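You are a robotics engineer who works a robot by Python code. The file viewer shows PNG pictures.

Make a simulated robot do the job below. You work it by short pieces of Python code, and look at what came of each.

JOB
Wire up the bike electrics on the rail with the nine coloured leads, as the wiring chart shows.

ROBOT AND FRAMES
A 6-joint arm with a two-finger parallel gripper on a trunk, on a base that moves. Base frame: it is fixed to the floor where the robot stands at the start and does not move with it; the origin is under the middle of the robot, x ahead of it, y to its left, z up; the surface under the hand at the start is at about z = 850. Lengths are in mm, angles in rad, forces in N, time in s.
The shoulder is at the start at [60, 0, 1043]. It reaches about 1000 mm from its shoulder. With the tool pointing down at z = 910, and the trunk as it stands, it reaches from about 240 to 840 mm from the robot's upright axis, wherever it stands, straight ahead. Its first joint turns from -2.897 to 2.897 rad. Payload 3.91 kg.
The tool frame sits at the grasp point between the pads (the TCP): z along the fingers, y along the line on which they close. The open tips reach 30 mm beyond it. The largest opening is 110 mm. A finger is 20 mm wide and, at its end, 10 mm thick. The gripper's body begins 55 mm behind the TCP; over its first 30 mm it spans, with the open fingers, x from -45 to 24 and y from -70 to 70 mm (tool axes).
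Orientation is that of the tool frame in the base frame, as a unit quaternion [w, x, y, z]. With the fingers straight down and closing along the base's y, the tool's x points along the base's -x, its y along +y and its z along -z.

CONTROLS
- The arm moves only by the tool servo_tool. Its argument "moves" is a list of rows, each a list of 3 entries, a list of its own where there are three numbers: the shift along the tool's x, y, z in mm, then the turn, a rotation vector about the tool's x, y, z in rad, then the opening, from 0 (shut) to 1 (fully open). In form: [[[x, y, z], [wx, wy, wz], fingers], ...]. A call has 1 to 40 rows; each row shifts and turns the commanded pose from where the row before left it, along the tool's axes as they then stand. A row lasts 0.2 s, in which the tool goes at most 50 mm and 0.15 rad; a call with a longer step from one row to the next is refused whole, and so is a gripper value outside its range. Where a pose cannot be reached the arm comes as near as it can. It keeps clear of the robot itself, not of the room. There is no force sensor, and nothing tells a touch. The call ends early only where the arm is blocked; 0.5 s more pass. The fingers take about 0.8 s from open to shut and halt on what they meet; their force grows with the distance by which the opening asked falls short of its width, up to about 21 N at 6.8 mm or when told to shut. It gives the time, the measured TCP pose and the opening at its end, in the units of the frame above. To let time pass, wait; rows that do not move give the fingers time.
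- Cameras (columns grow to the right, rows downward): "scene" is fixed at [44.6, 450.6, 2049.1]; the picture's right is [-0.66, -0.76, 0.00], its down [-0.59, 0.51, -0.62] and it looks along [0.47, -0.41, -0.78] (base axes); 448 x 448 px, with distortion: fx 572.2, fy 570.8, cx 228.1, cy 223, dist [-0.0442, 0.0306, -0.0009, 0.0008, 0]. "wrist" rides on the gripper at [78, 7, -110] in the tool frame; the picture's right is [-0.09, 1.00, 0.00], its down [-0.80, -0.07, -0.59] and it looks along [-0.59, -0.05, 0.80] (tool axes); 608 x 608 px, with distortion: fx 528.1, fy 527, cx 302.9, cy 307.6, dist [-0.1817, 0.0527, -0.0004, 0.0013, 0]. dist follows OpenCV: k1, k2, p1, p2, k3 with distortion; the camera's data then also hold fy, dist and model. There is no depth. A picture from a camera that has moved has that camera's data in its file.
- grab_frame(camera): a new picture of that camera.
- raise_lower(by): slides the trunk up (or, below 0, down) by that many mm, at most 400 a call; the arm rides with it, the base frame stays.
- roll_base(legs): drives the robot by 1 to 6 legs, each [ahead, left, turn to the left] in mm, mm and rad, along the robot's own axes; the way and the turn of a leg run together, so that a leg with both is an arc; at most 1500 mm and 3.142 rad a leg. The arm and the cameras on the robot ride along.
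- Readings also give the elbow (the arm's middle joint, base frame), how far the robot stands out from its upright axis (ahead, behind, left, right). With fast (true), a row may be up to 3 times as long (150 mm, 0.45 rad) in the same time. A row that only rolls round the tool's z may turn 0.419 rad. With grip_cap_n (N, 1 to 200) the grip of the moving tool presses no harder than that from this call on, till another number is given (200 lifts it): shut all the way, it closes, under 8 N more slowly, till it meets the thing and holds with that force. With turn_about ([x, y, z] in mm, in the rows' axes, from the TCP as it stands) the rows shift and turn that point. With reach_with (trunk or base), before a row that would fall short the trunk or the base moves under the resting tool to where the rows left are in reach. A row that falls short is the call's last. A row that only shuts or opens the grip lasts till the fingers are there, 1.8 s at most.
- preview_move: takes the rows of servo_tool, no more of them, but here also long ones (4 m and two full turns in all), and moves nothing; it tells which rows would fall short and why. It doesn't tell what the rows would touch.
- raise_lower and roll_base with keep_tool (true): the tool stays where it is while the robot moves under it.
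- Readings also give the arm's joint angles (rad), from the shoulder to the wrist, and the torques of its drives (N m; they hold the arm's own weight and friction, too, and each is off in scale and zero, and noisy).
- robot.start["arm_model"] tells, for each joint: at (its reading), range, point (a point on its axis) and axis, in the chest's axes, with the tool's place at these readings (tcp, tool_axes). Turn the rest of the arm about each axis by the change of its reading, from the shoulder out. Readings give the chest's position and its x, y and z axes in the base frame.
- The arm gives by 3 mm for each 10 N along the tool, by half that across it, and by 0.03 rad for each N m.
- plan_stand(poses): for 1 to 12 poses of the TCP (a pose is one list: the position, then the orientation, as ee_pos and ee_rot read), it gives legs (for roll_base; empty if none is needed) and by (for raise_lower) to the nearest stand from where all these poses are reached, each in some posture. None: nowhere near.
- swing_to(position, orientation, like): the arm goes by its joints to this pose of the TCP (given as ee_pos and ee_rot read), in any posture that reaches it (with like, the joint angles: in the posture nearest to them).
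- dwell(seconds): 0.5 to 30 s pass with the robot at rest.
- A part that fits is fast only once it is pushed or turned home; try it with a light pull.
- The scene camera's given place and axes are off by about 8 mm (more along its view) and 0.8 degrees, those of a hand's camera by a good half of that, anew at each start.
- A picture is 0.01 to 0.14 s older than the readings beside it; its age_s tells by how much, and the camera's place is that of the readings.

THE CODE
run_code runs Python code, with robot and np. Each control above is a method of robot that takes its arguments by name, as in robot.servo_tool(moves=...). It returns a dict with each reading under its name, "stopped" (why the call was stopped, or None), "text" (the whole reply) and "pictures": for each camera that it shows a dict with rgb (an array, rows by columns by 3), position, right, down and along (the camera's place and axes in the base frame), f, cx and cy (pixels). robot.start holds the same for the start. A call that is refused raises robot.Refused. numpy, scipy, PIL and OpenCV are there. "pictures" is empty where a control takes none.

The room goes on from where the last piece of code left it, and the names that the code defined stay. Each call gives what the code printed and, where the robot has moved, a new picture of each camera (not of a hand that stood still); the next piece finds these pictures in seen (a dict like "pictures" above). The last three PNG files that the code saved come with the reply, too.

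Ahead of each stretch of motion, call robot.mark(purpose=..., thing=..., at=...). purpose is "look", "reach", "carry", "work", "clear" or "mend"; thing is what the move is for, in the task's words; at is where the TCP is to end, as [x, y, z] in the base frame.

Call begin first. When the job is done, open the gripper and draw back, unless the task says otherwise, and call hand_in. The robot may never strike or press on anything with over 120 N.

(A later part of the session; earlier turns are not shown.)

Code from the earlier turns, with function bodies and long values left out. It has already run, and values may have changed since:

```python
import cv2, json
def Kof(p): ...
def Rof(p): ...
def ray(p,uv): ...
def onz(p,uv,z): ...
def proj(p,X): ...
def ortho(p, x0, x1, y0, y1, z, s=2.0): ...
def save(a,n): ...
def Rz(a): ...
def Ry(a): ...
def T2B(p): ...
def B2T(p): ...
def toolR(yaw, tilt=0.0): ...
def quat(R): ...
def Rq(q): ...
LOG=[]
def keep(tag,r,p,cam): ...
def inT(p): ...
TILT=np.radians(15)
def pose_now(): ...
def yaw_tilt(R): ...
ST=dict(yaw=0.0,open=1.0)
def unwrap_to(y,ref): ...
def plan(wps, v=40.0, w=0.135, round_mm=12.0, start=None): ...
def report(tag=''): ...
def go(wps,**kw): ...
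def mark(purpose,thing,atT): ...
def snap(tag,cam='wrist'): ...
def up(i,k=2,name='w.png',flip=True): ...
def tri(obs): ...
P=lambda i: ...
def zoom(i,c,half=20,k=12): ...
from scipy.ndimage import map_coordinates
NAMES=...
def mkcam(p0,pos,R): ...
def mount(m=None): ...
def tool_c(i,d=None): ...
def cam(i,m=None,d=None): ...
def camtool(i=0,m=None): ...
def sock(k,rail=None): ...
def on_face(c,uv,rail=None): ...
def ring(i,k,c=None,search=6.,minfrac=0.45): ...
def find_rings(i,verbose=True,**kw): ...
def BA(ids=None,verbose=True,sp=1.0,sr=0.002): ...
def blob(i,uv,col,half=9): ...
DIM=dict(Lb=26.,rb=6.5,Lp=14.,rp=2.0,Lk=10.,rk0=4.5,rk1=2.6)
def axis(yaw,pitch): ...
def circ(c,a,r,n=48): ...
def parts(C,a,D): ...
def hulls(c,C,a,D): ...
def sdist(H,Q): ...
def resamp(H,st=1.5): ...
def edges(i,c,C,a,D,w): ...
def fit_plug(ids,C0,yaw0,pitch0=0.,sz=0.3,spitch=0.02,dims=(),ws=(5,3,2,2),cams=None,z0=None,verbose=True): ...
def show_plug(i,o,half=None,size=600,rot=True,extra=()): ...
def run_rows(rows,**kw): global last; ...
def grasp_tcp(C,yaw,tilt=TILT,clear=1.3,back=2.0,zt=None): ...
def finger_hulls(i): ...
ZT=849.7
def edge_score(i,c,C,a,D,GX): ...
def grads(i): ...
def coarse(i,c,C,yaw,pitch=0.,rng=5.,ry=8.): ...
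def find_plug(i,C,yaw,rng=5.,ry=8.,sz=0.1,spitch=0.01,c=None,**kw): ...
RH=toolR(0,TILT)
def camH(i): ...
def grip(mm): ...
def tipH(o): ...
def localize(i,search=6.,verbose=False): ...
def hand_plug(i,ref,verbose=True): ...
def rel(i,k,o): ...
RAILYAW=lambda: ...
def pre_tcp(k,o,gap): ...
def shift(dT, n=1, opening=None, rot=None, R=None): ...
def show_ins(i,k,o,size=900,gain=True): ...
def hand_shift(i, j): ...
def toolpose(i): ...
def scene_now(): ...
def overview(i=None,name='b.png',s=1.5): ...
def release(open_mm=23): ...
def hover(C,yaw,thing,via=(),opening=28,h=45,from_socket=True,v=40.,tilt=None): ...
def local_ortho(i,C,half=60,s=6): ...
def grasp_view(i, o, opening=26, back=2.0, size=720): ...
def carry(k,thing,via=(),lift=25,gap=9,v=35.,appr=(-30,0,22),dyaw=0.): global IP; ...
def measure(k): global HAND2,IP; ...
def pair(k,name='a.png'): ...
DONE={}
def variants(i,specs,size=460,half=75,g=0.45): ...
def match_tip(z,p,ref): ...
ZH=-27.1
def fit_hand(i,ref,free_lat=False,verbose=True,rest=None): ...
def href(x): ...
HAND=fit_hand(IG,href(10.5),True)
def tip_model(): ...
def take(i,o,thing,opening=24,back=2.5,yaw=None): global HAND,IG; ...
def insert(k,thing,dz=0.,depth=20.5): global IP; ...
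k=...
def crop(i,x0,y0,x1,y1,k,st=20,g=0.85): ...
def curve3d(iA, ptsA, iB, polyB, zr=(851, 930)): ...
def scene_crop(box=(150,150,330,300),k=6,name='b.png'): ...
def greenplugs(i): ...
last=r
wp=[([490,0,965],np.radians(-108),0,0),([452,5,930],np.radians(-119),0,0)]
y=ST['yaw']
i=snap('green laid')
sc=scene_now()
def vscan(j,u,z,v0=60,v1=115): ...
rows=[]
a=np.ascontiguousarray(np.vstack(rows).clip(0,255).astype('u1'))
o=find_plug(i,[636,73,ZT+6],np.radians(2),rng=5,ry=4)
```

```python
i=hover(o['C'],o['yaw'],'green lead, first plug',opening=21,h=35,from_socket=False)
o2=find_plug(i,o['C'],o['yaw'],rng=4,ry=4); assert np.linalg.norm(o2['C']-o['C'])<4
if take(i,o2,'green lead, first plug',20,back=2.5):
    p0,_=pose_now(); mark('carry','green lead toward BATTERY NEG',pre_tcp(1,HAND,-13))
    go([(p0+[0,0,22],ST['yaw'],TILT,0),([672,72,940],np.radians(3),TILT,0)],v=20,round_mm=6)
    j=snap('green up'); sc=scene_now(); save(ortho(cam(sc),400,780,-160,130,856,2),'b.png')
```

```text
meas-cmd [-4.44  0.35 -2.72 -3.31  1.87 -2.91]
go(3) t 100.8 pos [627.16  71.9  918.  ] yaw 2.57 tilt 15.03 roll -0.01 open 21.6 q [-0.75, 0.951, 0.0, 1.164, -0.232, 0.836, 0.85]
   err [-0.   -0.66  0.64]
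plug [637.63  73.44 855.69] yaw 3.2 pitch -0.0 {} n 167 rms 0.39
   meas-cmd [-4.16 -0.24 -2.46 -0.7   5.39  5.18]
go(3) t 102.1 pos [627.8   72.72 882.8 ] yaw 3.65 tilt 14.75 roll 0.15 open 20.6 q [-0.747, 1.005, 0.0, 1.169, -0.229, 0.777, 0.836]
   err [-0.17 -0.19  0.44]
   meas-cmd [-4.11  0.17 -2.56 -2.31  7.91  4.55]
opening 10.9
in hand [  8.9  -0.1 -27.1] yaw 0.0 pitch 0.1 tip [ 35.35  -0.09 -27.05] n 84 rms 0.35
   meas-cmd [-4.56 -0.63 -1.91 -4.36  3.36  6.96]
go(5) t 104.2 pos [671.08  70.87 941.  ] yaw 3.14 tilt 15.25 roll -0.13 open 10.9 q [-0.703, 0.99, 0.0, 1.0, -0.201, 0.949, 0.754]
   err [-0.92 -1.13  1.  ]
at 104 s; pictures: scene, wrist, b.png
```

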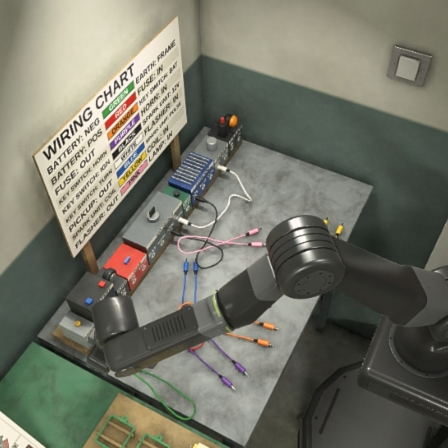

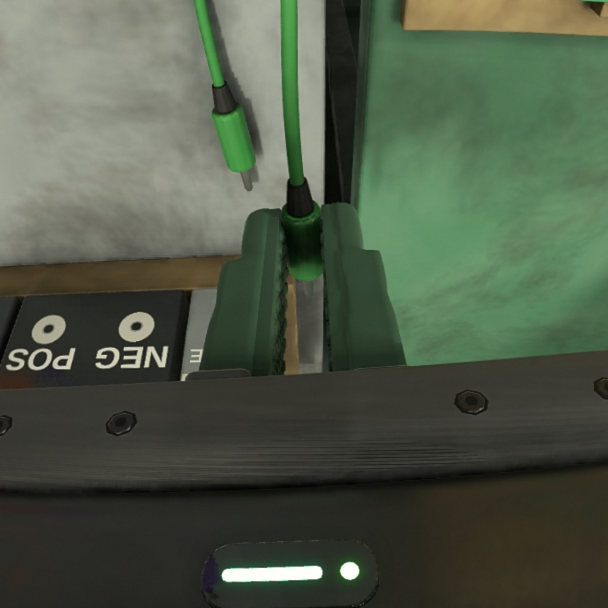

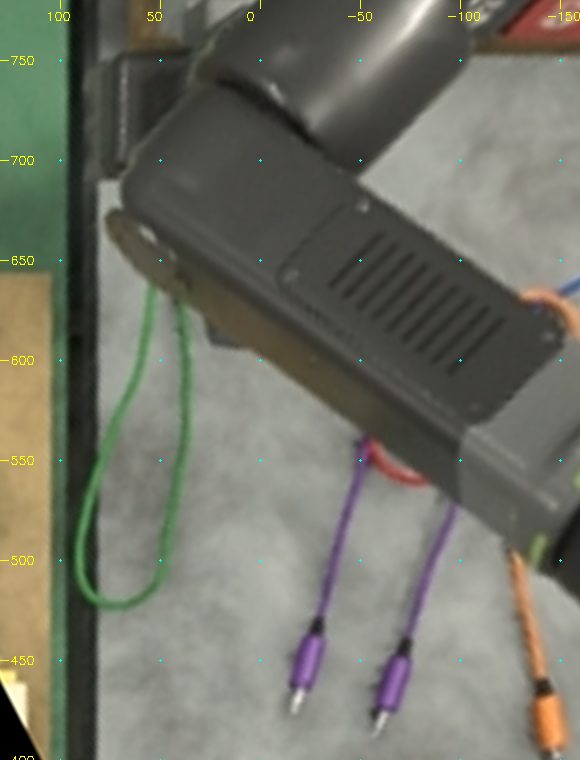

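```python
ih=[n for n,L in enumerate(LOG) if L['tag']=='green hanging'][-1]
t1=tri([(cam(ih),(417,131)),(cam(ih+1),(88.5,299.5))]); t2=tri([(cam(ih),(386,84)),(cam(ih+1),(91,313))]); print(t1,t2)
assert t2[0][2]<975 and (t1[0][2]<978 or t1[0][0]>775)
k=1; e,aT=carry(k,'green lead',lift=0,appr=(-16,12,12),v=20); pair(k)
```

```text
(array([ 759.98,    3.59, 1003.37]), [[-0.2, 1.6], [-0.2, 0.3]]) (array([743.72,  25.14, 990.04]), [[-1.6, 5.9], [-1.2, 1.1]])
Traceback (most recent call last):
  File "code51", line 4, in <module>
    assert t2[0][2]<975 and (t1[0][2]<978 or t1[0][0]>775)
           ^^^^^^^^^^^^^^^^^^^^^^^^^^^^^^^^^^^^^^^^^^^^^^^
AssertionError
at 104 s; pictures: none, as the robot has not moved
```

```python
for nm,j,uv in (('battery',ih+1,(91,313)),('battery',ih,(386,84)),('key',4,(300,355))): print(nm,on_face(cam(j),uv))
def grasp_tcp(C,yaw,tilt=None,clear=1.3,back=2.0,zt=None):
    tilt=TILT if tilt is None else tilt; zt=ZT if zt is None else zt
    z=zt+clear+30*np.cos(tilt)+9.2*np.sin(tilt); fw=(z-(zt+DIM['rb']))*np.tan(tilt)+back
    return np.array([C[0]-fw*np.cos(yaw),C[1]-fw*np.sin(yaw),z])
def set_tilt(deg):
    global TILT,RH,ZH,FW
    TILT=np.radians(deg); RH=toolR(0,TILT); h=1.3+30*np.cos(TILT)+9.2*np.sin(TILT)-5.9; ZH=-h-0.35; FW=h*np.tan(TILT)
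def take(i,o,thing,opening=24,back=2.5,yaw=None):
    global HAND,IG
    yaw=unwrap_to(o['yaw'] if yaw is None else yaw,ST['yaw'])
    G=grasp_tcp(o['C'],yaw,back=back); mark('reach',thing,G)
    go([(G+[0,0,16],yaw,TILT,opening),(G,yaw,TILT,opening)],start=tool_c(i),v=20,round_mm=4)
    grip(0); IG=snap('grip '+thing)
    HAND=fit_hand(IG,href(FW-0.3+back),free_lat=True)
    return 8.5<last['opening']<12
Cset=np.array([662.,-8.]); G15=np.array([662-8.9,-8,882.9])
mark('mend','green lead, first plug: grip anew with more tilt',G15)
go([([662,10,925],0.03,TILT,0),(G15+[0,0,14],0,TILT,0),(G15,0,TILT,0)],v=20,round_mm=6)
j0=snap('set down'); grip(18)
set_tilt(23); G=grasp_tcp(Cset,0,back=2.0); 
go([(G,0,TILT,18)],start=(G15,toolR(0,np.radians(15))),w=0.08)
i=snap('regrip'); o=find_plug(i,[FW+2,0,ZH],0,c=camH(i),rng=6,ry=8)
save((255*(show_plug(i,o,size=600,half=105)/255)**0.7).astype('u1'),'a.png')
```

```text
battery [[748.98  17.55 978.24]]
battery [[749.    20.79 958.6 ]]
key [[ 747.77 -270.86  953.58]]
   meas-cmd [-4.12  0.04 -1.2  -8.98  2.69  8.01]
go(7) t 106.2 pos [653.19  -6.95 883.2 ] yaw 0.06 tilt 15.04 roll -0.26 open 10.8 q [-0.627, 0.969, 0.0, 1.251, -0.239, 0.721, 0.792]
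   err [0.09 1.05 0.3 ]
   meas-cmd [-4.01  0.32 -1.5  -0.67  7.44 -1.16]
opening 17.6
   meas-cmd [-3.79  0.31 -0.8  -7.8   6.29 -2.33]
go(3) t 107.8 pos [649.13  -6.65 882.9 ] yaw -0.53 tilt 22.83 roll -0.20 open 17.6 q [-0.649, 0.946, 0.0, 1.391, -0.49, 0.534, 1.051]
   err [0.42 1.35 0.69]
plug [ 17.46  -0.36 -26.98] yaw -14.5 pitch -0.6 {} n 140 rms 0.33
at 108 s; pictures: scene, wrist, a.png
```

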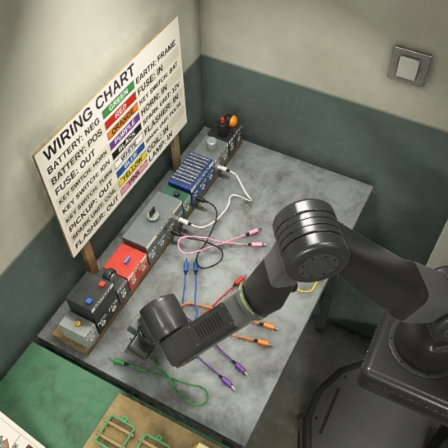

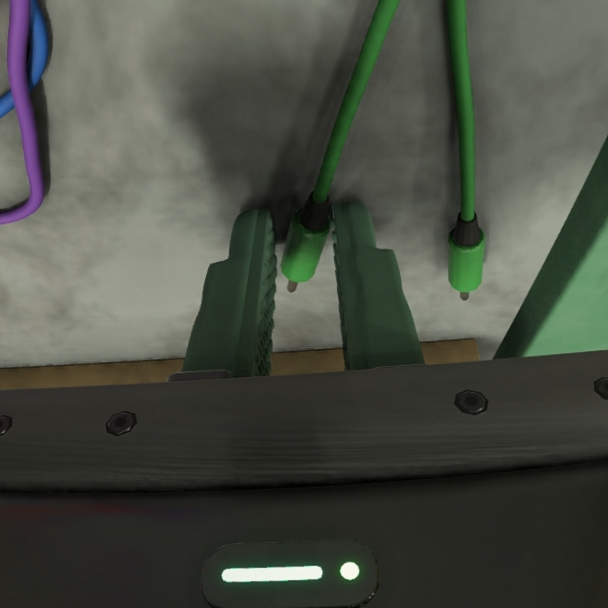

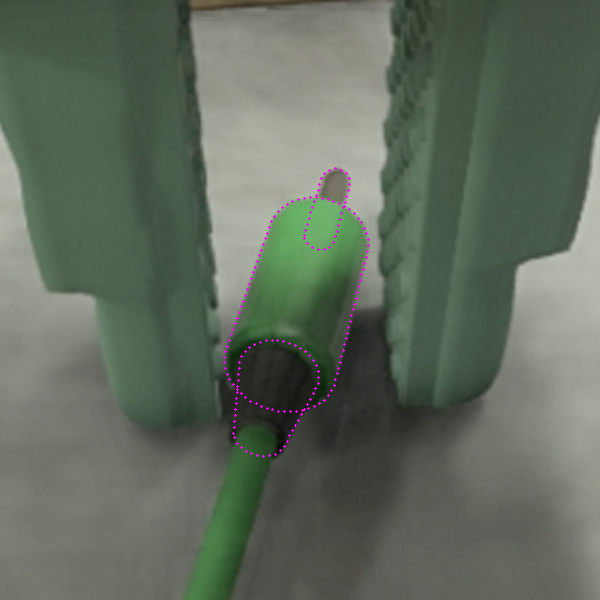

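```python
mark('reach','green lead, first plug',G+[4,0,0])
run_rows(shift([4.3,-0.3,-0.4],1,rot=[0,0,-0.1])); ST['yaw']=-0.1
grip(0); IG=snap('grip green1'); HAND=fit_hand(IG,href(13.2),free_lat=True)
assert 8.5<last['opening']<12 and 11<HAND['C'][0]<16
k=1; e,aT=carry(k,'green lead',lift=22,appr=(-22,0,6),v=20); pair(k)
```

```text
meas-cmd [-4.03 -1.1  -2.22 -6.84  2.68 -3.1 ]
   meas-cmd [-3.81 -1.08 -2.02 -7.23  2.77 -1.16]
opening 10.3
in hand [ 13.84  -0.21 -26.82] yaw 0.0 pitch -1.1 tip [ 40.28  -0.2  -27.34] n 62 rms 0.35
   meas-cmd [-3.79 -0.35 -1.46  0.03  1.25 -1.68]
go(5) t 110.9 pos [699.51  -5.15 920.8 ] yaw -0.27 tilt 23.09 roll 0.42 open 10.3 q [-0.606, 0.955, 0.0, 1.199, -0.361, 0.677, 0.862]
   err [-0.09  0.5   0.71]
loc 76 rings [(0, 72), (1, 44), (2, 53), (3, 72)] d [-0.66 -0.89 -0.29] [-0.8   0.74 -1.28] rms 0.33
boot shift [-0.08  0.    0.73]
in hand [ 13.69  -0.24 -26.81] yaw 0.1 pitch -0.9 tip [ 40.14  -0.21 -27.24] n 68 rms 0.34
socket - tip (u,v,z) [ 9.64  0.35 -0.96] pin yaw -0.27 pitch -0.87
at 111 s; pictures: scene, wrist, a.png
```

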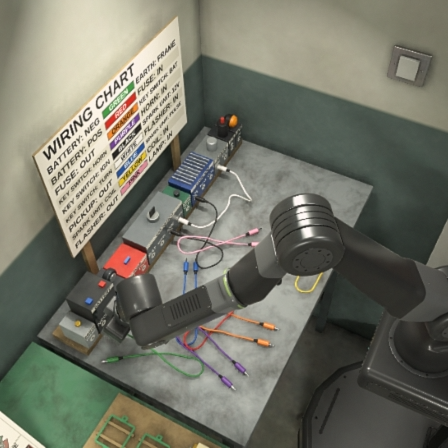

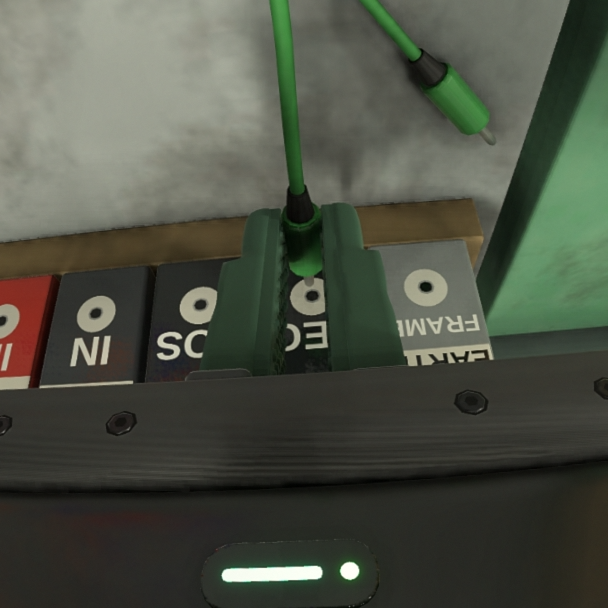

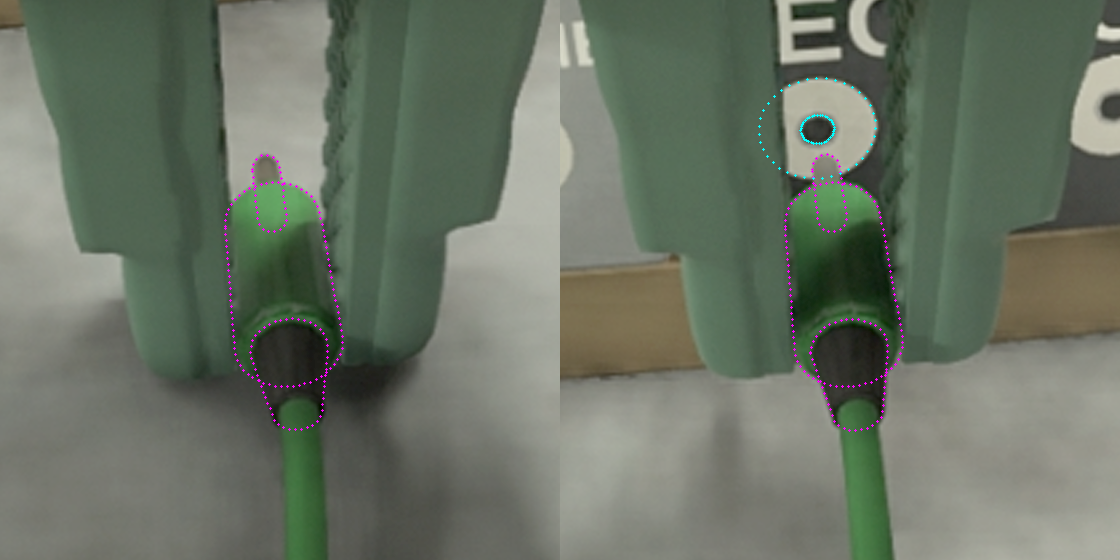

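```python
def insert(k,thing,dz=0.,depth=20.5):
    global IP
    o=tip_model(); e,_=rel(IP,k,o); e[2]+=dz
    mark('work','press the %s plug into %s'%(thing,NAMES[k]),pre_tcp(k,o,-13))
    for it in range(2):
        if max(abs(e[1]),abs(e[2]))<(0.8 if it==0 else 1.15) and e[0]<6: break
        run_rows(shift([max(e[0]-3,0),e[1]*0.9,e[2]*0.8],2 if e[0]>5 else 1))
        IP=snap('near %d'%k); localize(IP); e,_=rel(IP,k,o); e[2]+=dz
    run_rows(shift([e[0]-1,e[1],e[2]*0.85],1)+shift([4,0,0],2)+shift([depth+1-4,0,0],4))
    i=snap('home %d'%k); localize(i); e1,_=rel(i,k,o); sh=hand_shift(i,IP); tq=last['joint torques'][5]
    d1=-e1[0]+sh[0]; print('PRESSED depth %.2f slip %.2f (%.2f) wrist torque %.2f'%(d1,sh[0],sh[2],tq))
    if d1<12.4 or abs(sh[0])>2.5: print('NOT HOME'); save(show_ins(i,k,o,600),'a.png'); return False
    mark('work','light pull on the %s plug'%thing,pre_tcp(k,o,-12))
    run_rows(shift([-np.clip(2.05*(0.8-tq),8.5,12),0,0],3))
    j=snap('pull %d'%k); localize(j); e2,_=rel(j,k,o); sh=hand_shift(j,IP); d2=-e2[0]+sh[0]
    print('PULLED depth %.2f slip %.2f wrist torque %.2f'%(d2,sh[0],last['joint torques'][5]))
    DONE[k]=dict(thing=thing,d1=d1,d2=d2,res=e2,ig=IG)
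    return d2>d1-0.6
ok=insert(1,'green'); print(ok)
j=len(LOG)-1; save(ortho(cam(j),640,760,-20,110,856,4),'a.png')
```

```text
socket - tip (u,v,z) [ 9.64  0.35 -0.96] pin yaw -0.27 pitch -0.87
   meas-cmd [-3.61 -1.62 -3.9   0.1   1.64 -2.04]
loc 77 rings [(0, 72), (1, 39), (2, 64), (3, 72)] d [-0.69  0.14  0.05] [-1.86  0.89 -1.03] rms 0.35
socket - tip (u,v,z) [2.81 0.6  1.86] pin yaw -0.29 pitch -0.89
   meas-cmd [-3.32 -0.88 -2.89  0.03  1.25 -1.68]
loc 78 rings [(0, 72), (1, 35), (2, 72), (3, 72)] d [-0.73 -0.54 -0.27] [-1.62  0.53 -1.16] rms 0.33
socket - tip (u,v,z) [ 2.73 -0.23 -0.27] pin yaw -0.27 pitch -0.79
   meas-cmd [-9.75 -1.11 -3.39 -5.7  13.12 -3.57]
loc 79 rings [(0, 71), (2, 72), (3, 72)] d [-0.74 -0.2   0.08] [-0.53  1.03 -1.26] rms 0.41
socket - tip (u,v,z) [-14.11  -0.06   0.59] pin yaw -0.36 pitch -1.57
PRESSED depth 13.90 slip -0.20 (0.91) wrist torque -2.50
   meas-cmd [-1.44 -1.01 -2.18  0.86 -4.89 -1.53]
loc 80 rings [(0, 71), (2, 72), (3, 72)] d [-0.81 -0.81 -0.91] [-0.97  1.18 -1.14] rms 0.41
socket - tip (u,v,z) [-14.11  -0.05   0.48] pin yaw -0.27 pitch -0.59
PULLED depth 13.94 slip -0.17 wrist torque 0.75
True
at 115 s; pictures: scene, wrist, a.png
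```

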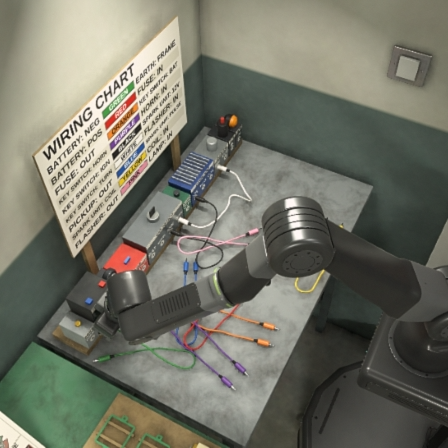

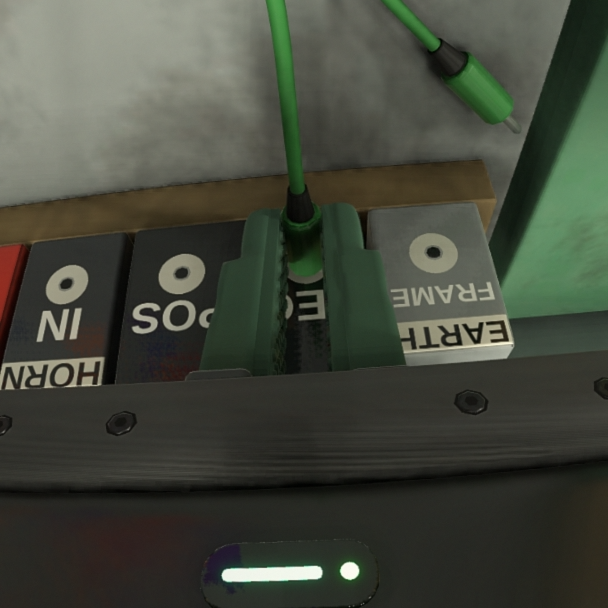

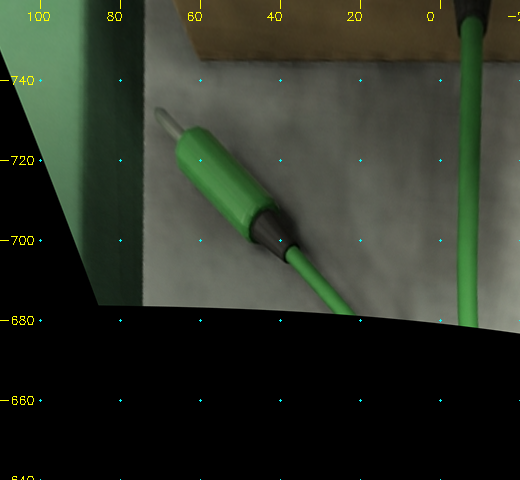

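```python
o=find_plug(j,[714,53,ZT+6],np.radians(40),rng=5,ry=8)
release()
yg=np.radians(16)
i=hover(o['C'],yg,'green lead, second plug',opening=32,h=42,v=25)
o=find_plug(i,o['C'],o['yaw'],rng=6,ry=8)
o_=dict(o); o_['yaw']=yg
save(grasp_view(i,o_,32,back=2,size=560),'a.png')
```

```text
plug [713.51  53.01 855.66] yaw 43.3 pitch -0.2 {} n 173 rms 0.44
   meas-cmd [-4.11 -1.25 -3.28 -3.85  3.97 -0.46]
opening 22.5
   meas-cmd [-4.28 -0.84 -1.92 -4.56  1.25  5.29]
go(6) t 117.6 pos [700.52  49.73 925.7 ] yaw 16.33 tilt 23.14 roll -0.08 open 34.4 q [-0.648, 0.986, 0.0, 1.093, -0.222, 0.695, 0.51]
   err [-0.21  0.38  1.49]
plug [714.69  55.42 855.65] yaw 43.4 pitch -0.0 {} n 169 rms 0.41
at 118 s; pictures: scene, wrist, a.png
```

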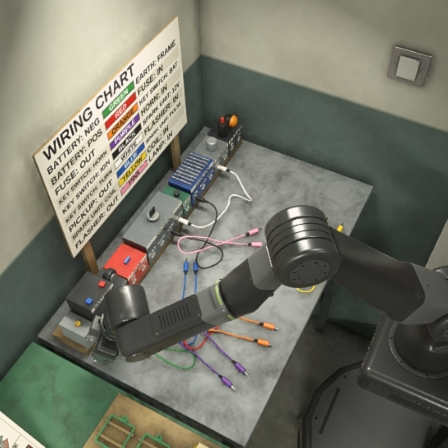

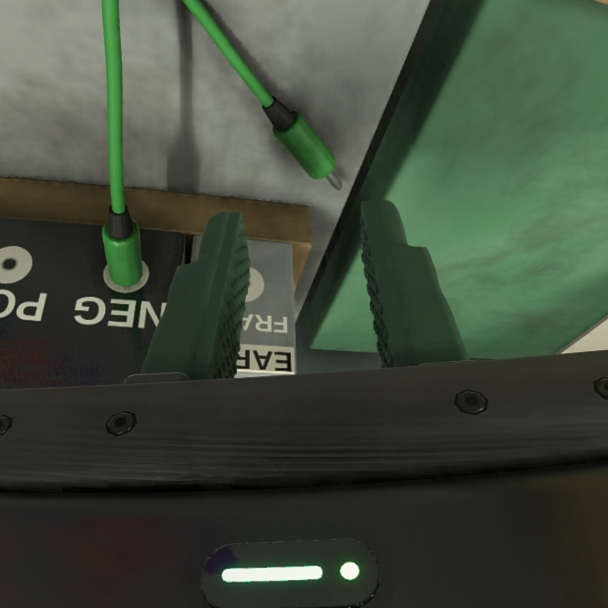

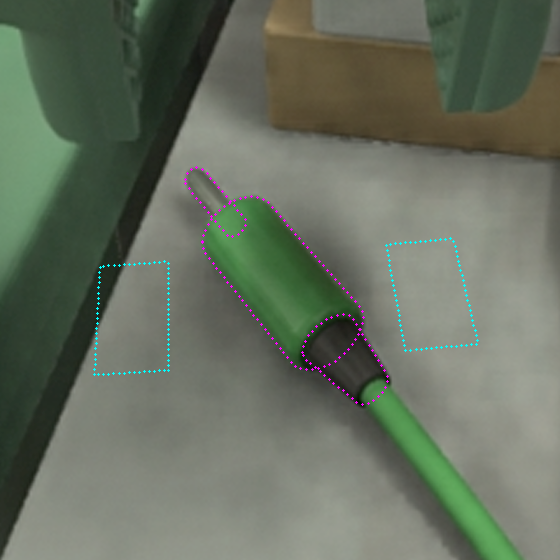

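```python
if take(i,o,'green lead, second plug',32,back=2.3,yaw=yg):
    assert 10.5<HAND['C'][0]<16.5
    p0,_=pose_now(); k=0
    e,aT=carry(k,'green lead',lift=0,via=[(p0+[-6,-1,18],14)],appr=(-10,1,0),v=18); pair(k)
```

```text
meas-cmd [-3.44 -1.83 -2.53 -3.72 -3.87  2.7 ]
go(4) t 119.0 pos [702.36  51.16 881.7 ] yaw 15.85 tilt 23.36 roll -0.06 open 31.4 q [-0.651, 1.052, 0.0, 1.107, -0.258, 0.618, 0.564]
   err [ 0.74 -0.51 -0.51]
   meas-cmd [-3.38 -1.42 -3.23 -3.51  0.45  2.34]
opening 10.3
in hand [ 17.49  -0.12 -26.91] yaw -0.5 pitch 0.6 tip [ 43.93  -0.34 -26.65] n 51 rms 0.37
Traceback (most recent call last):
  File "code56", line 3, in <module>
    assert 10.5<HAND['C'][0]<16.5
           ^^^^^^^^^^^^^^^^^^^^^^
AssertionError
at 120 s; pictures: scene, wrist
```

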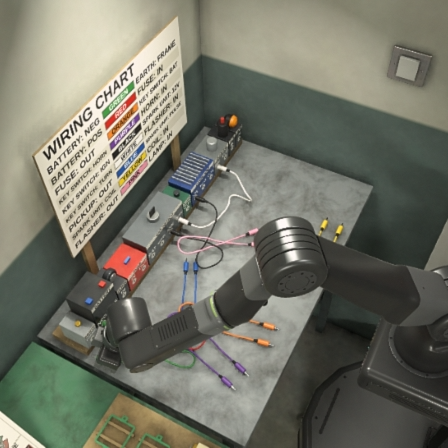

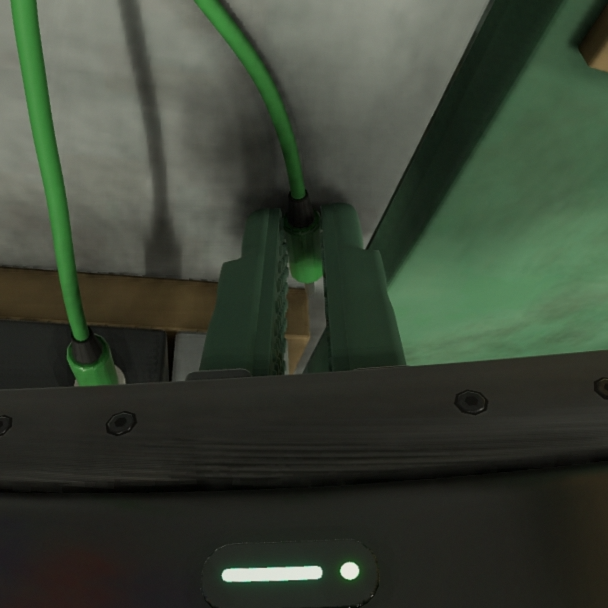

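```python
p0,_=pose_now(); k=0
e,aT=carry(k,'green lead',lift=0,via=[(p0+[-8,-1,18],14)],appr=(-8,1,0),v=18); pair(k)
```

```text
meas-cmd [-3.97 -1.72 -1.97 -0.52  1.71  4.95]
go(4) t 121.0 pos [695.49  36.02 920.6 ] yaw -0.09 tilt 22.93 roll 0.17 open 10.2 q [-0.661, 0.991, 0.0, 1.124, -0.363, 0.737, 0.904]
   err [-0.63 -0.42  1.2 ]
loc 83 rings [(2, 72)] d [-0.92 -1.25 -0.3 ] [-0.    0.05 -0.21] rms 0.25
boot shift [-3.    5.    0.64]
in hand [ 17.19  -0.13 -26.91] yaw -0.2 pitch 1.7 tip [ 43.63  -0.24 -26.14] n 64 rms 0.40
socket - tip (u,v,z) [10.59  1.22 -1.34] pin yaw -0.31 pitch 1.58
at 121 s; pictures: scene, wrist, a.png
```

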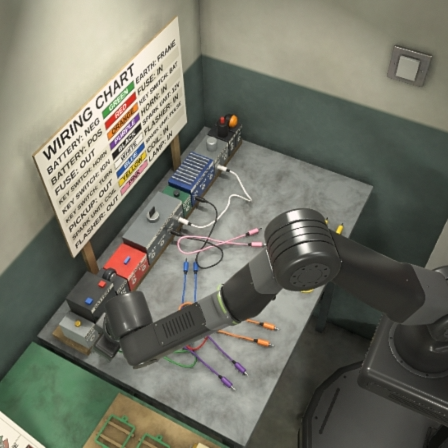

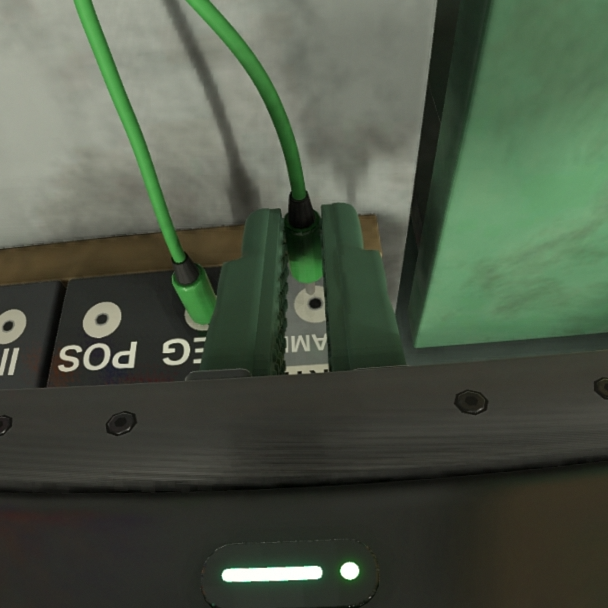

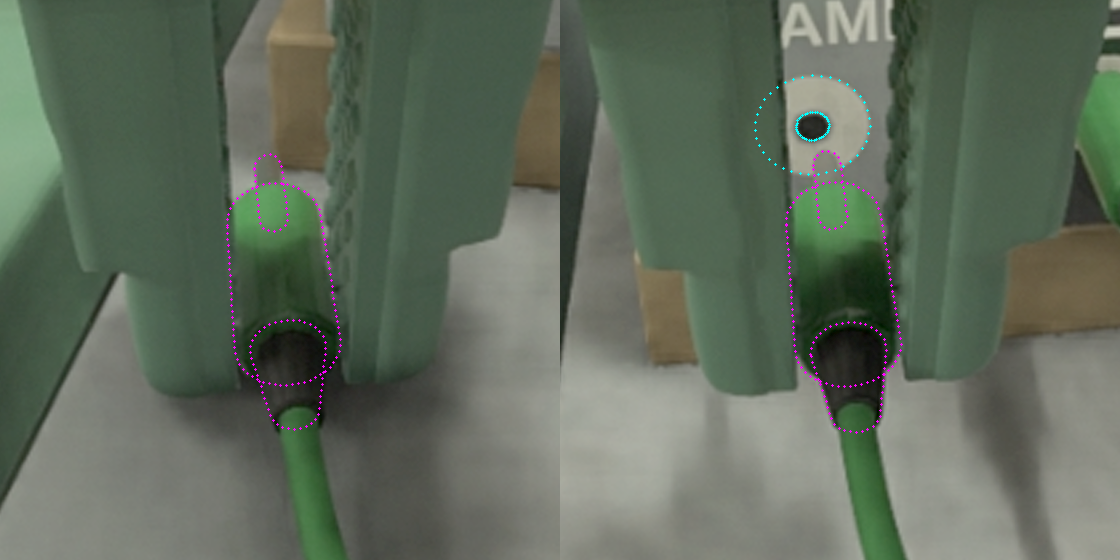

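```python
ok=insert(0,'green',dz=-0.4); print(ok)
sc=overview()
```

```text
socket - tip (u,v,z) [10.59  1.22 -1.34] pin yaw -0.31 pitch 1.58
   meas-cmd [-3.54 -0.65 -2.1  -0.52  1.71  4.95]
loc 84 rings [(2, 72)] d [-1.28 -0.55 -0.83] [ 0.09  0.16 -0.06] rms 0.24
socket - tip (u,v,z) [ 3.1  -0.82  0.44] pin yaw -0.35 pitch 1.59
   meas-cmd [-12.65   0.    -1.77  -4.78  23.3    5.36]
loc 85 rings [(1, 22), (2, 72)] d [-0.31 -0.75 -0.85] [-0.09  0.02  0.19] rms 0.26
socket - tip (u,v,z) [-12.17  -0.44   1.02] pin yaw -0.29 pitch 0.42
PRESSED depth 5.86 slip -6.31 (0.91) wrist torque -3.22
NOT HOME
False
at 124 s; pictures: scene, wrist, a.png, b.png
```

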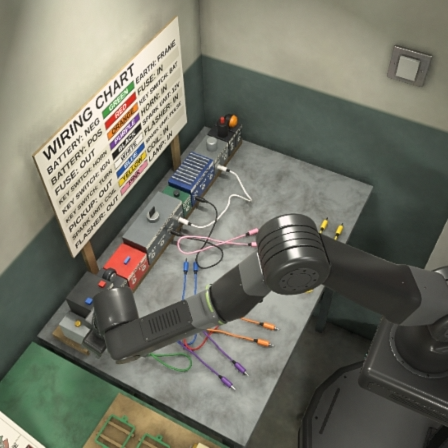

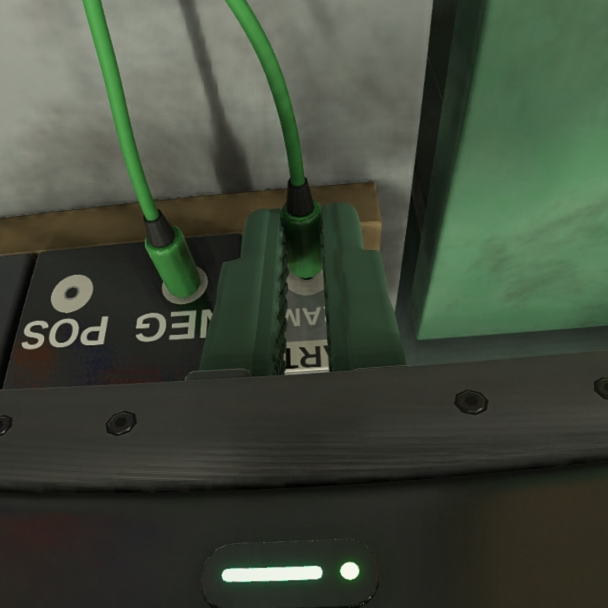

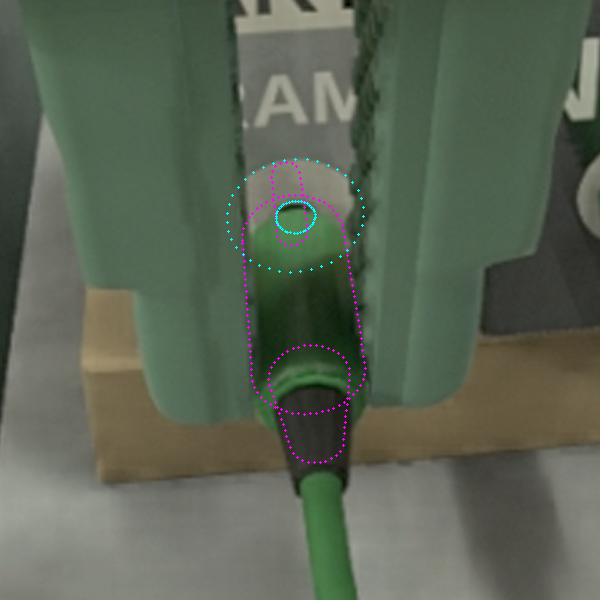

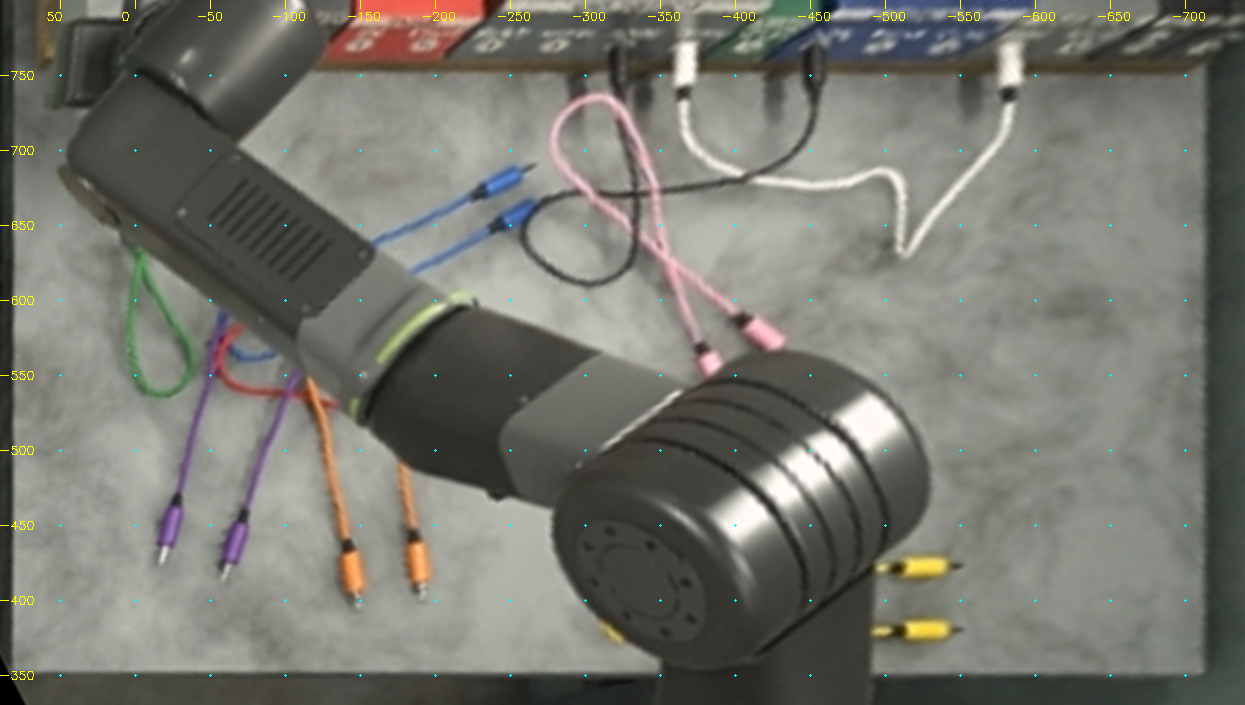

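```python
i=85; c=camH(i); GX=grads(i); GX['mask'][:]=False; res=[]
tp,tR=tool_c(i); sH=RH@tR.T@(sock(0)-tp); print('socket in hand',sH)
for dep in np.arange(0,14,0.5):
    for pd in range(-6,26,1):
        a=axis(0,np.radians(pd)); C=np.array([sH[0],-0.15,sH[2]])+a*(dep-26.45)
        res.append((edge_score(i,c,C,a,DIM,GX),dep,pd,C))
res.sort(key=lambda r:-r[0])
for r in res[:5]: print(r)
_,dep,pd,C=res[0]; oJ=dict(C=C,a=axis(0,np.radians(pd)),D=DIM,yaw=0.,pitch=np.radians(pd),cams={i:c})
save(show_ins(i,0,oJ,700),'a.png')
```

```text
socket in hand [ 31.44  -0.69 -25.38]
(np.float64(573.0790763552993), np.float64(9.5), 9, array([ 14.7 ,  -0.15, -28.03]))
(np.float64(569.9015753021544), np.float64(9.0), 8, array([ 14.16,  -0.15, -27.81]))
(np.float64(569.7612681202539), np.float64(10.0), 10, array([ 15.24,  -0.15, -28.24]))
(np.float64(564.4036477351808), np.float64(10.0), 9, array([ 15.2 ,  -0.15, -27.96]))
(np.float64(563.2012387757042), np.float64(9.5), 8, array([ 14.66,  -0.15, -27.74]))
at 124 s; pictures: a.png
```

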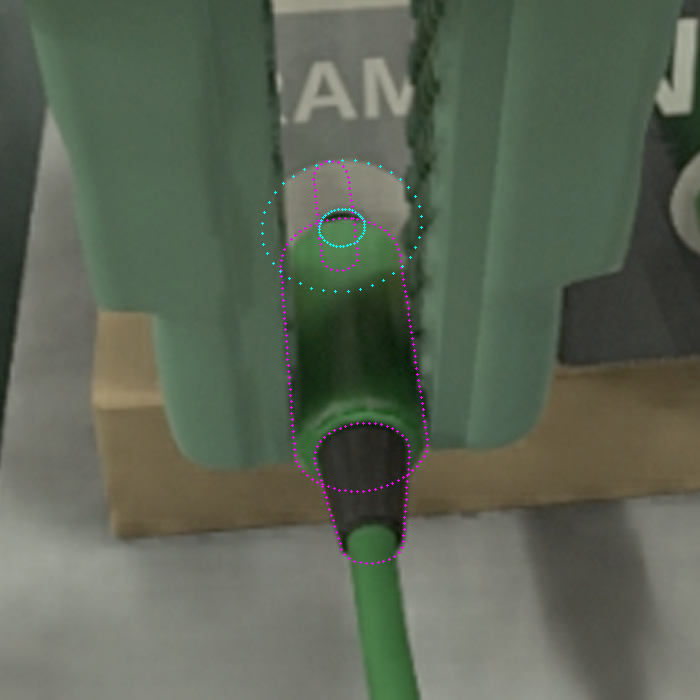

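```python
def plug_in_socket(i,k,show=True):
    c=cam(i); GX=grads(i); res=[]
    for dep in np.arange(2,14.6,0.5):
        for pd in range(-6,22,1):
            for yd in (-4,-2,0,2,4):
                a=axis(RAILYAW()+np.radians(yd),np.radians(pd)); C=sock(k)+a*(dep-26.45)
                res.append((edge_score(i,c,C,a,DIM,GX),dep,pd,yd))
    res.sort(key=lambda r:-r[0]); print([tuple(np.round(r,1)) for r in res[:3]])
    _,dep,pd,yd=res[0]; a=axis(RAILYAW()+np.radians(yd),np.radians(pd))
    o=dict(C=sock(k)+a*(dep-26.45),a=a,D=DIM,yaw=RAILYAW()+np.radians(yd),pitch=np.radians(pd),cams={i:c},dep=dep)
    if show: save((255*(show_plug(i,o,size=600,half=105)/255)**0.7).astype('u1'),'a.png')
    return o
mark('mend','green plug slanted in EARTH: FRAME',pose_now()[0])
run_rows(shift([-7.5,0,0.5],2)); print(last['joint torques'][5])
grip(21)
i=snap('regrip in socket'); localize(i); o=plug_in_socket(i,0); print(o['C'],tool_c(i)[0])
```

```text
meas-cmd [-5.49 -0.11 -2.6  -1.63  6.32  4.36]
-0.65
   meas-cmd [-4.71  0.23 -2.9   0.68  5.88  2.82]
opening 20.6
loc 87 rings [(2, 72)] d [-0.8  -0.65 -0.42] [ 0.03  0.04 -0.03] rms 0.21
[(np.float64(636.3), np.float64(10.5), np.float64(4.0), np.float64(0.0)), (np.float64(628.0), np.float64(10.0), np.float64(3.0), np.float64(0.0)), (np.float64(627.1), np.float64(10.0), np.float64(4.0), np.float64(0.0))]
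[733.15  35.97 891.64] [718.02  37.17 918.38]
at 125 s; pictures: scene, wrist, a.png
```

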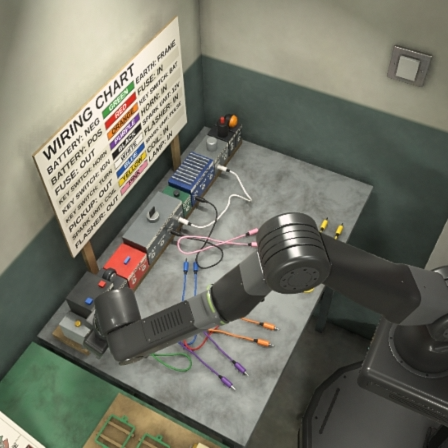

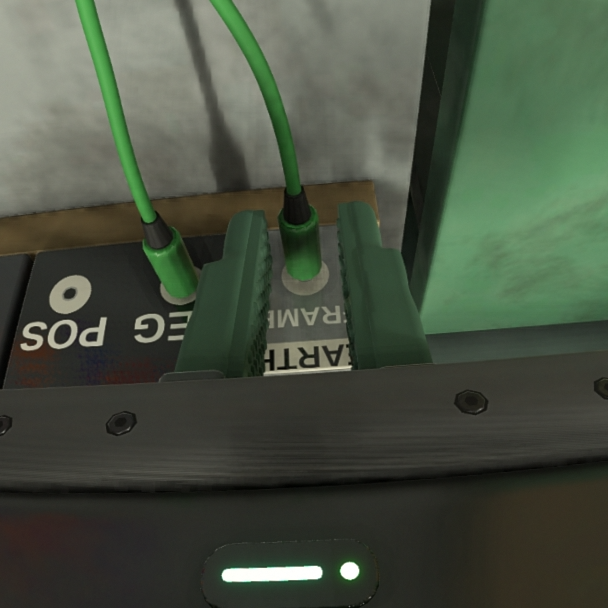

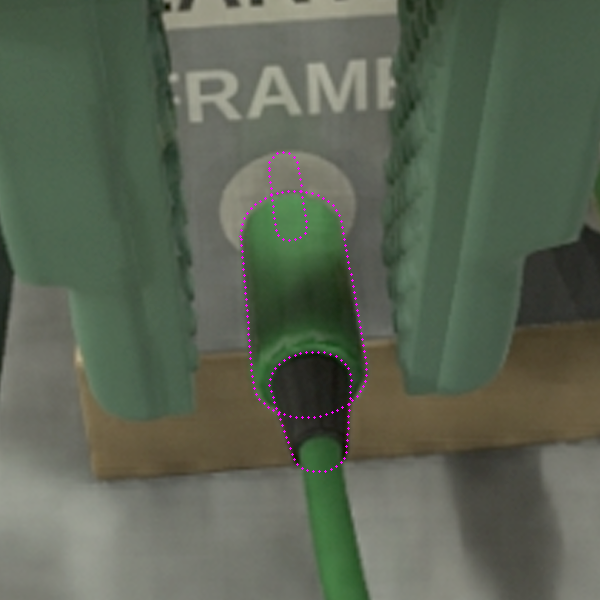

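```python
tp,tR=tool_c(i); a0=tool_c(i)
T1=np.radians(26.5); Rn=toolR(RAILYAW(),T1); cH=np.array([13.6,-0.15,-22.8])
P1=o['C']-Rn@RH.T@cH
go([(P1,RAILYAW(),T1,21)],start=a0,v=8,w=0.05)
grip(0); IG=snap('grip in socket'); localize(IG)
tp,tR=tool_c(IG); C=RH@tR.T@(o['C']-tp); print(C)
HAND=fit_hand(IG,dict(C=np.array([C[0],-0.15,C[2]]),yaw=0.,pitch=0.,a=axis(0,0)),free_lat=True,rest=False); HAND2=HAND; IP=IG
e,aT=rel(IG,0,HAND)
# level about the socket's mouth, then press
Rl=Ry(np.arcsin(aT[2])); P2=sock(0)+Rl@(tp-sock(0)); print('level move',P2-tp)
mark('work','press the green plug into EARTH FRAME',P2+[3,0,0])
run_rows(shift(P2-tp+[1,0,0],2,rot=[0,np.arcsin(aT[2]),0]))
run_rows(shift([20.5+e[0]-1,0,0],3))
j=snap('home 0'); localize(j); e1,_=rel(j,0,HAND); sh=hand_shift(j,IG); print(sh,last['joint torques'][5])
save(show_ins(j,0,HAND,600),'a.png')
```

```text
meas-cmd [-5.41  0.44 -3.18  0.    3.29  5.52]
go(3) t 126.4 pos [717.91  37.37 913.6 ] yaw -0.12 tilt 26.57 roll -0.03 open 20.6 q [-0.649, 1.028, 0.0, 1.098, -0.445, 0.686, 0.956]
   err [-0.27  1.18  0.03]
   meas-cmd [-4.96  0.49 -3.08  1.28  4.56 10.25]
opening 10.8
loc 88 rings [(2, 72)] d [-0.55 -0.73  0.18] [-0.05  0.04 -0.03] rms 0.18
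[ 13.78  -0.   -23.22]
in hand [ 13.01  -0.2  -23.22] yaw 0.8 pitch -0.5 tip [ 39.46   0.16 -23.44] n 55 rms 0.36
socket - tip (u,v,z) [-9.73 -0.25 -0.22] pin yaw 0.82 pitch 2.99
level move [1.15 0.   1.59]
   meas-cmd [-4.93  0.08 -1.96  1.1   4.74  7.98]
   meas-cmd [-11.19   0.08  -1.6   -1.16  11.57   5.11]
loc 89 rings [(1, 26), (2, 72)] d [-0.45 -0.51 -0.6 ] [-1.24 -0.02  0.86] rms 0.27
socket - tip (u,v,z) [-14.28  -0.37   0.21] pin yaw 0.68 pitch -0.41
(np.float64(-0.10558586453025216), np.int64(0), 0.9744617938995361) -2.56
at 129 s; pictures: scene, wrist, a.png
```

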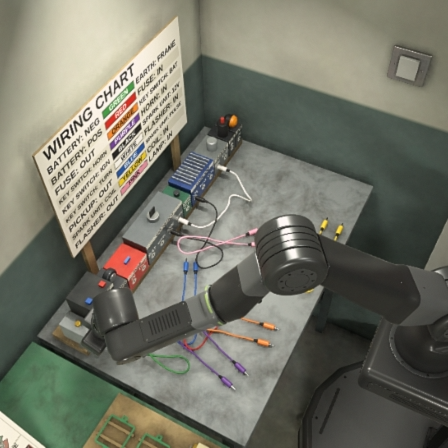

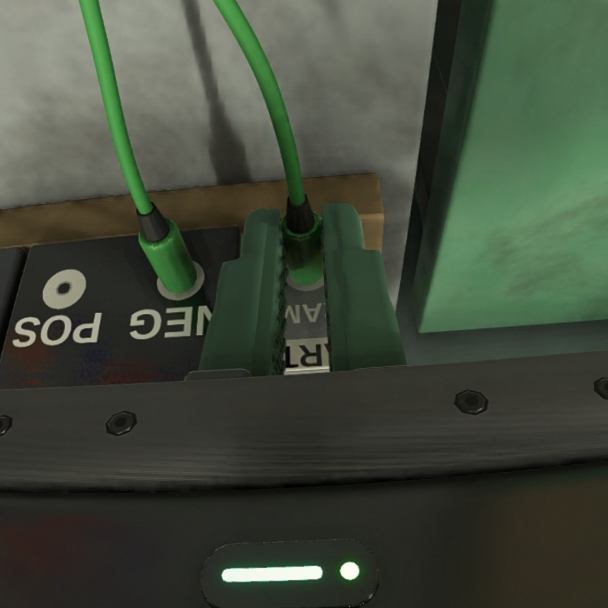

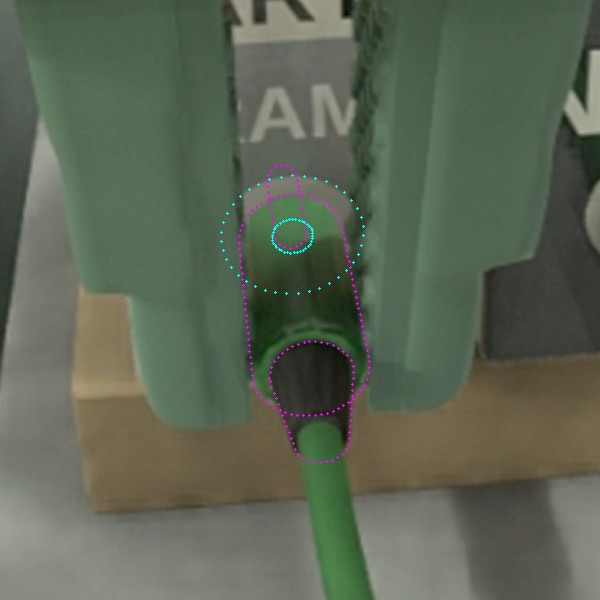

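```python
mark('work','light pull on the green plug',pose_now()[0])
run_rows(shift([-8.3,0,0],3)); j=snap('pull 0'); localize(j); e2,_=rel(j,0,HAND); print(hand_shift(j,IG),last['joint torques'][5])
assert e2[0]<e1[0]+0.6
DONE[0]=dict(thing='green',d1=-e1[0],d2=-e2[0])
release()
p,_=pose_now(); mark('mend','pink lead, by its bend, out of the black loop',[690,-290,940])
go([(p+[-5,0,20],0,TILT,23),(p+[-30,-3,50],0,TILT,23),([620,-120,995],0,0.3,60),([590,-290,1000],0,np.radians(15),90)],round_mm=12)
set_tilt(15)
i=snap('over pink'); localize(i); IT=i; sc=scene_now(); ISC=sc
save(crop(i,150,20,450,340,3),'a.png'); save(crop(sc,165,205,275,285,8,st=10),'b.png')
```

```text
meas-cmd [-3.28 -0.14 -1.91  2.28  0.52  8.23]
loc 90 rings [(1, 25), (2, 72)] d [-0.43 -0.29 -0.41] [-1.05 -0.06  0.62] rms 0.25
socket - tip (u,v,z) [-14.29  -0.36   0.11] pin yaw 0.84 pitch 0.36
(np.float64(-0.12838429679194138), np.int64(0), 0.969322144985199) 0.46
   meas-cmd [-6.01 -0.25 -2.61 -4.64  3.85  4.76]
opening 22.8
   meas-cmd [-2.22  0.12 -1.68 -3.52  0.06  4.59]
go(11) t 133.7 pos [ 591.91 -289.38  998.9 ] yaw -0.01 tilt 15.22 roll 0.06 open 89.6 q [-0.175, 0.534, 0.0, 1.637, -0.068, 0.709, 0.223]
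   err [ 1.91  0.62 -1.1 ]
loc 91 rings [(6, 72), (7, 70), (10, 72)] d [-1.21 -0.22 -0.38] [-0.48  0.22  0.21] rms 0.20
at 134 s; pictures: scene, wrist, a.png, b.png
```

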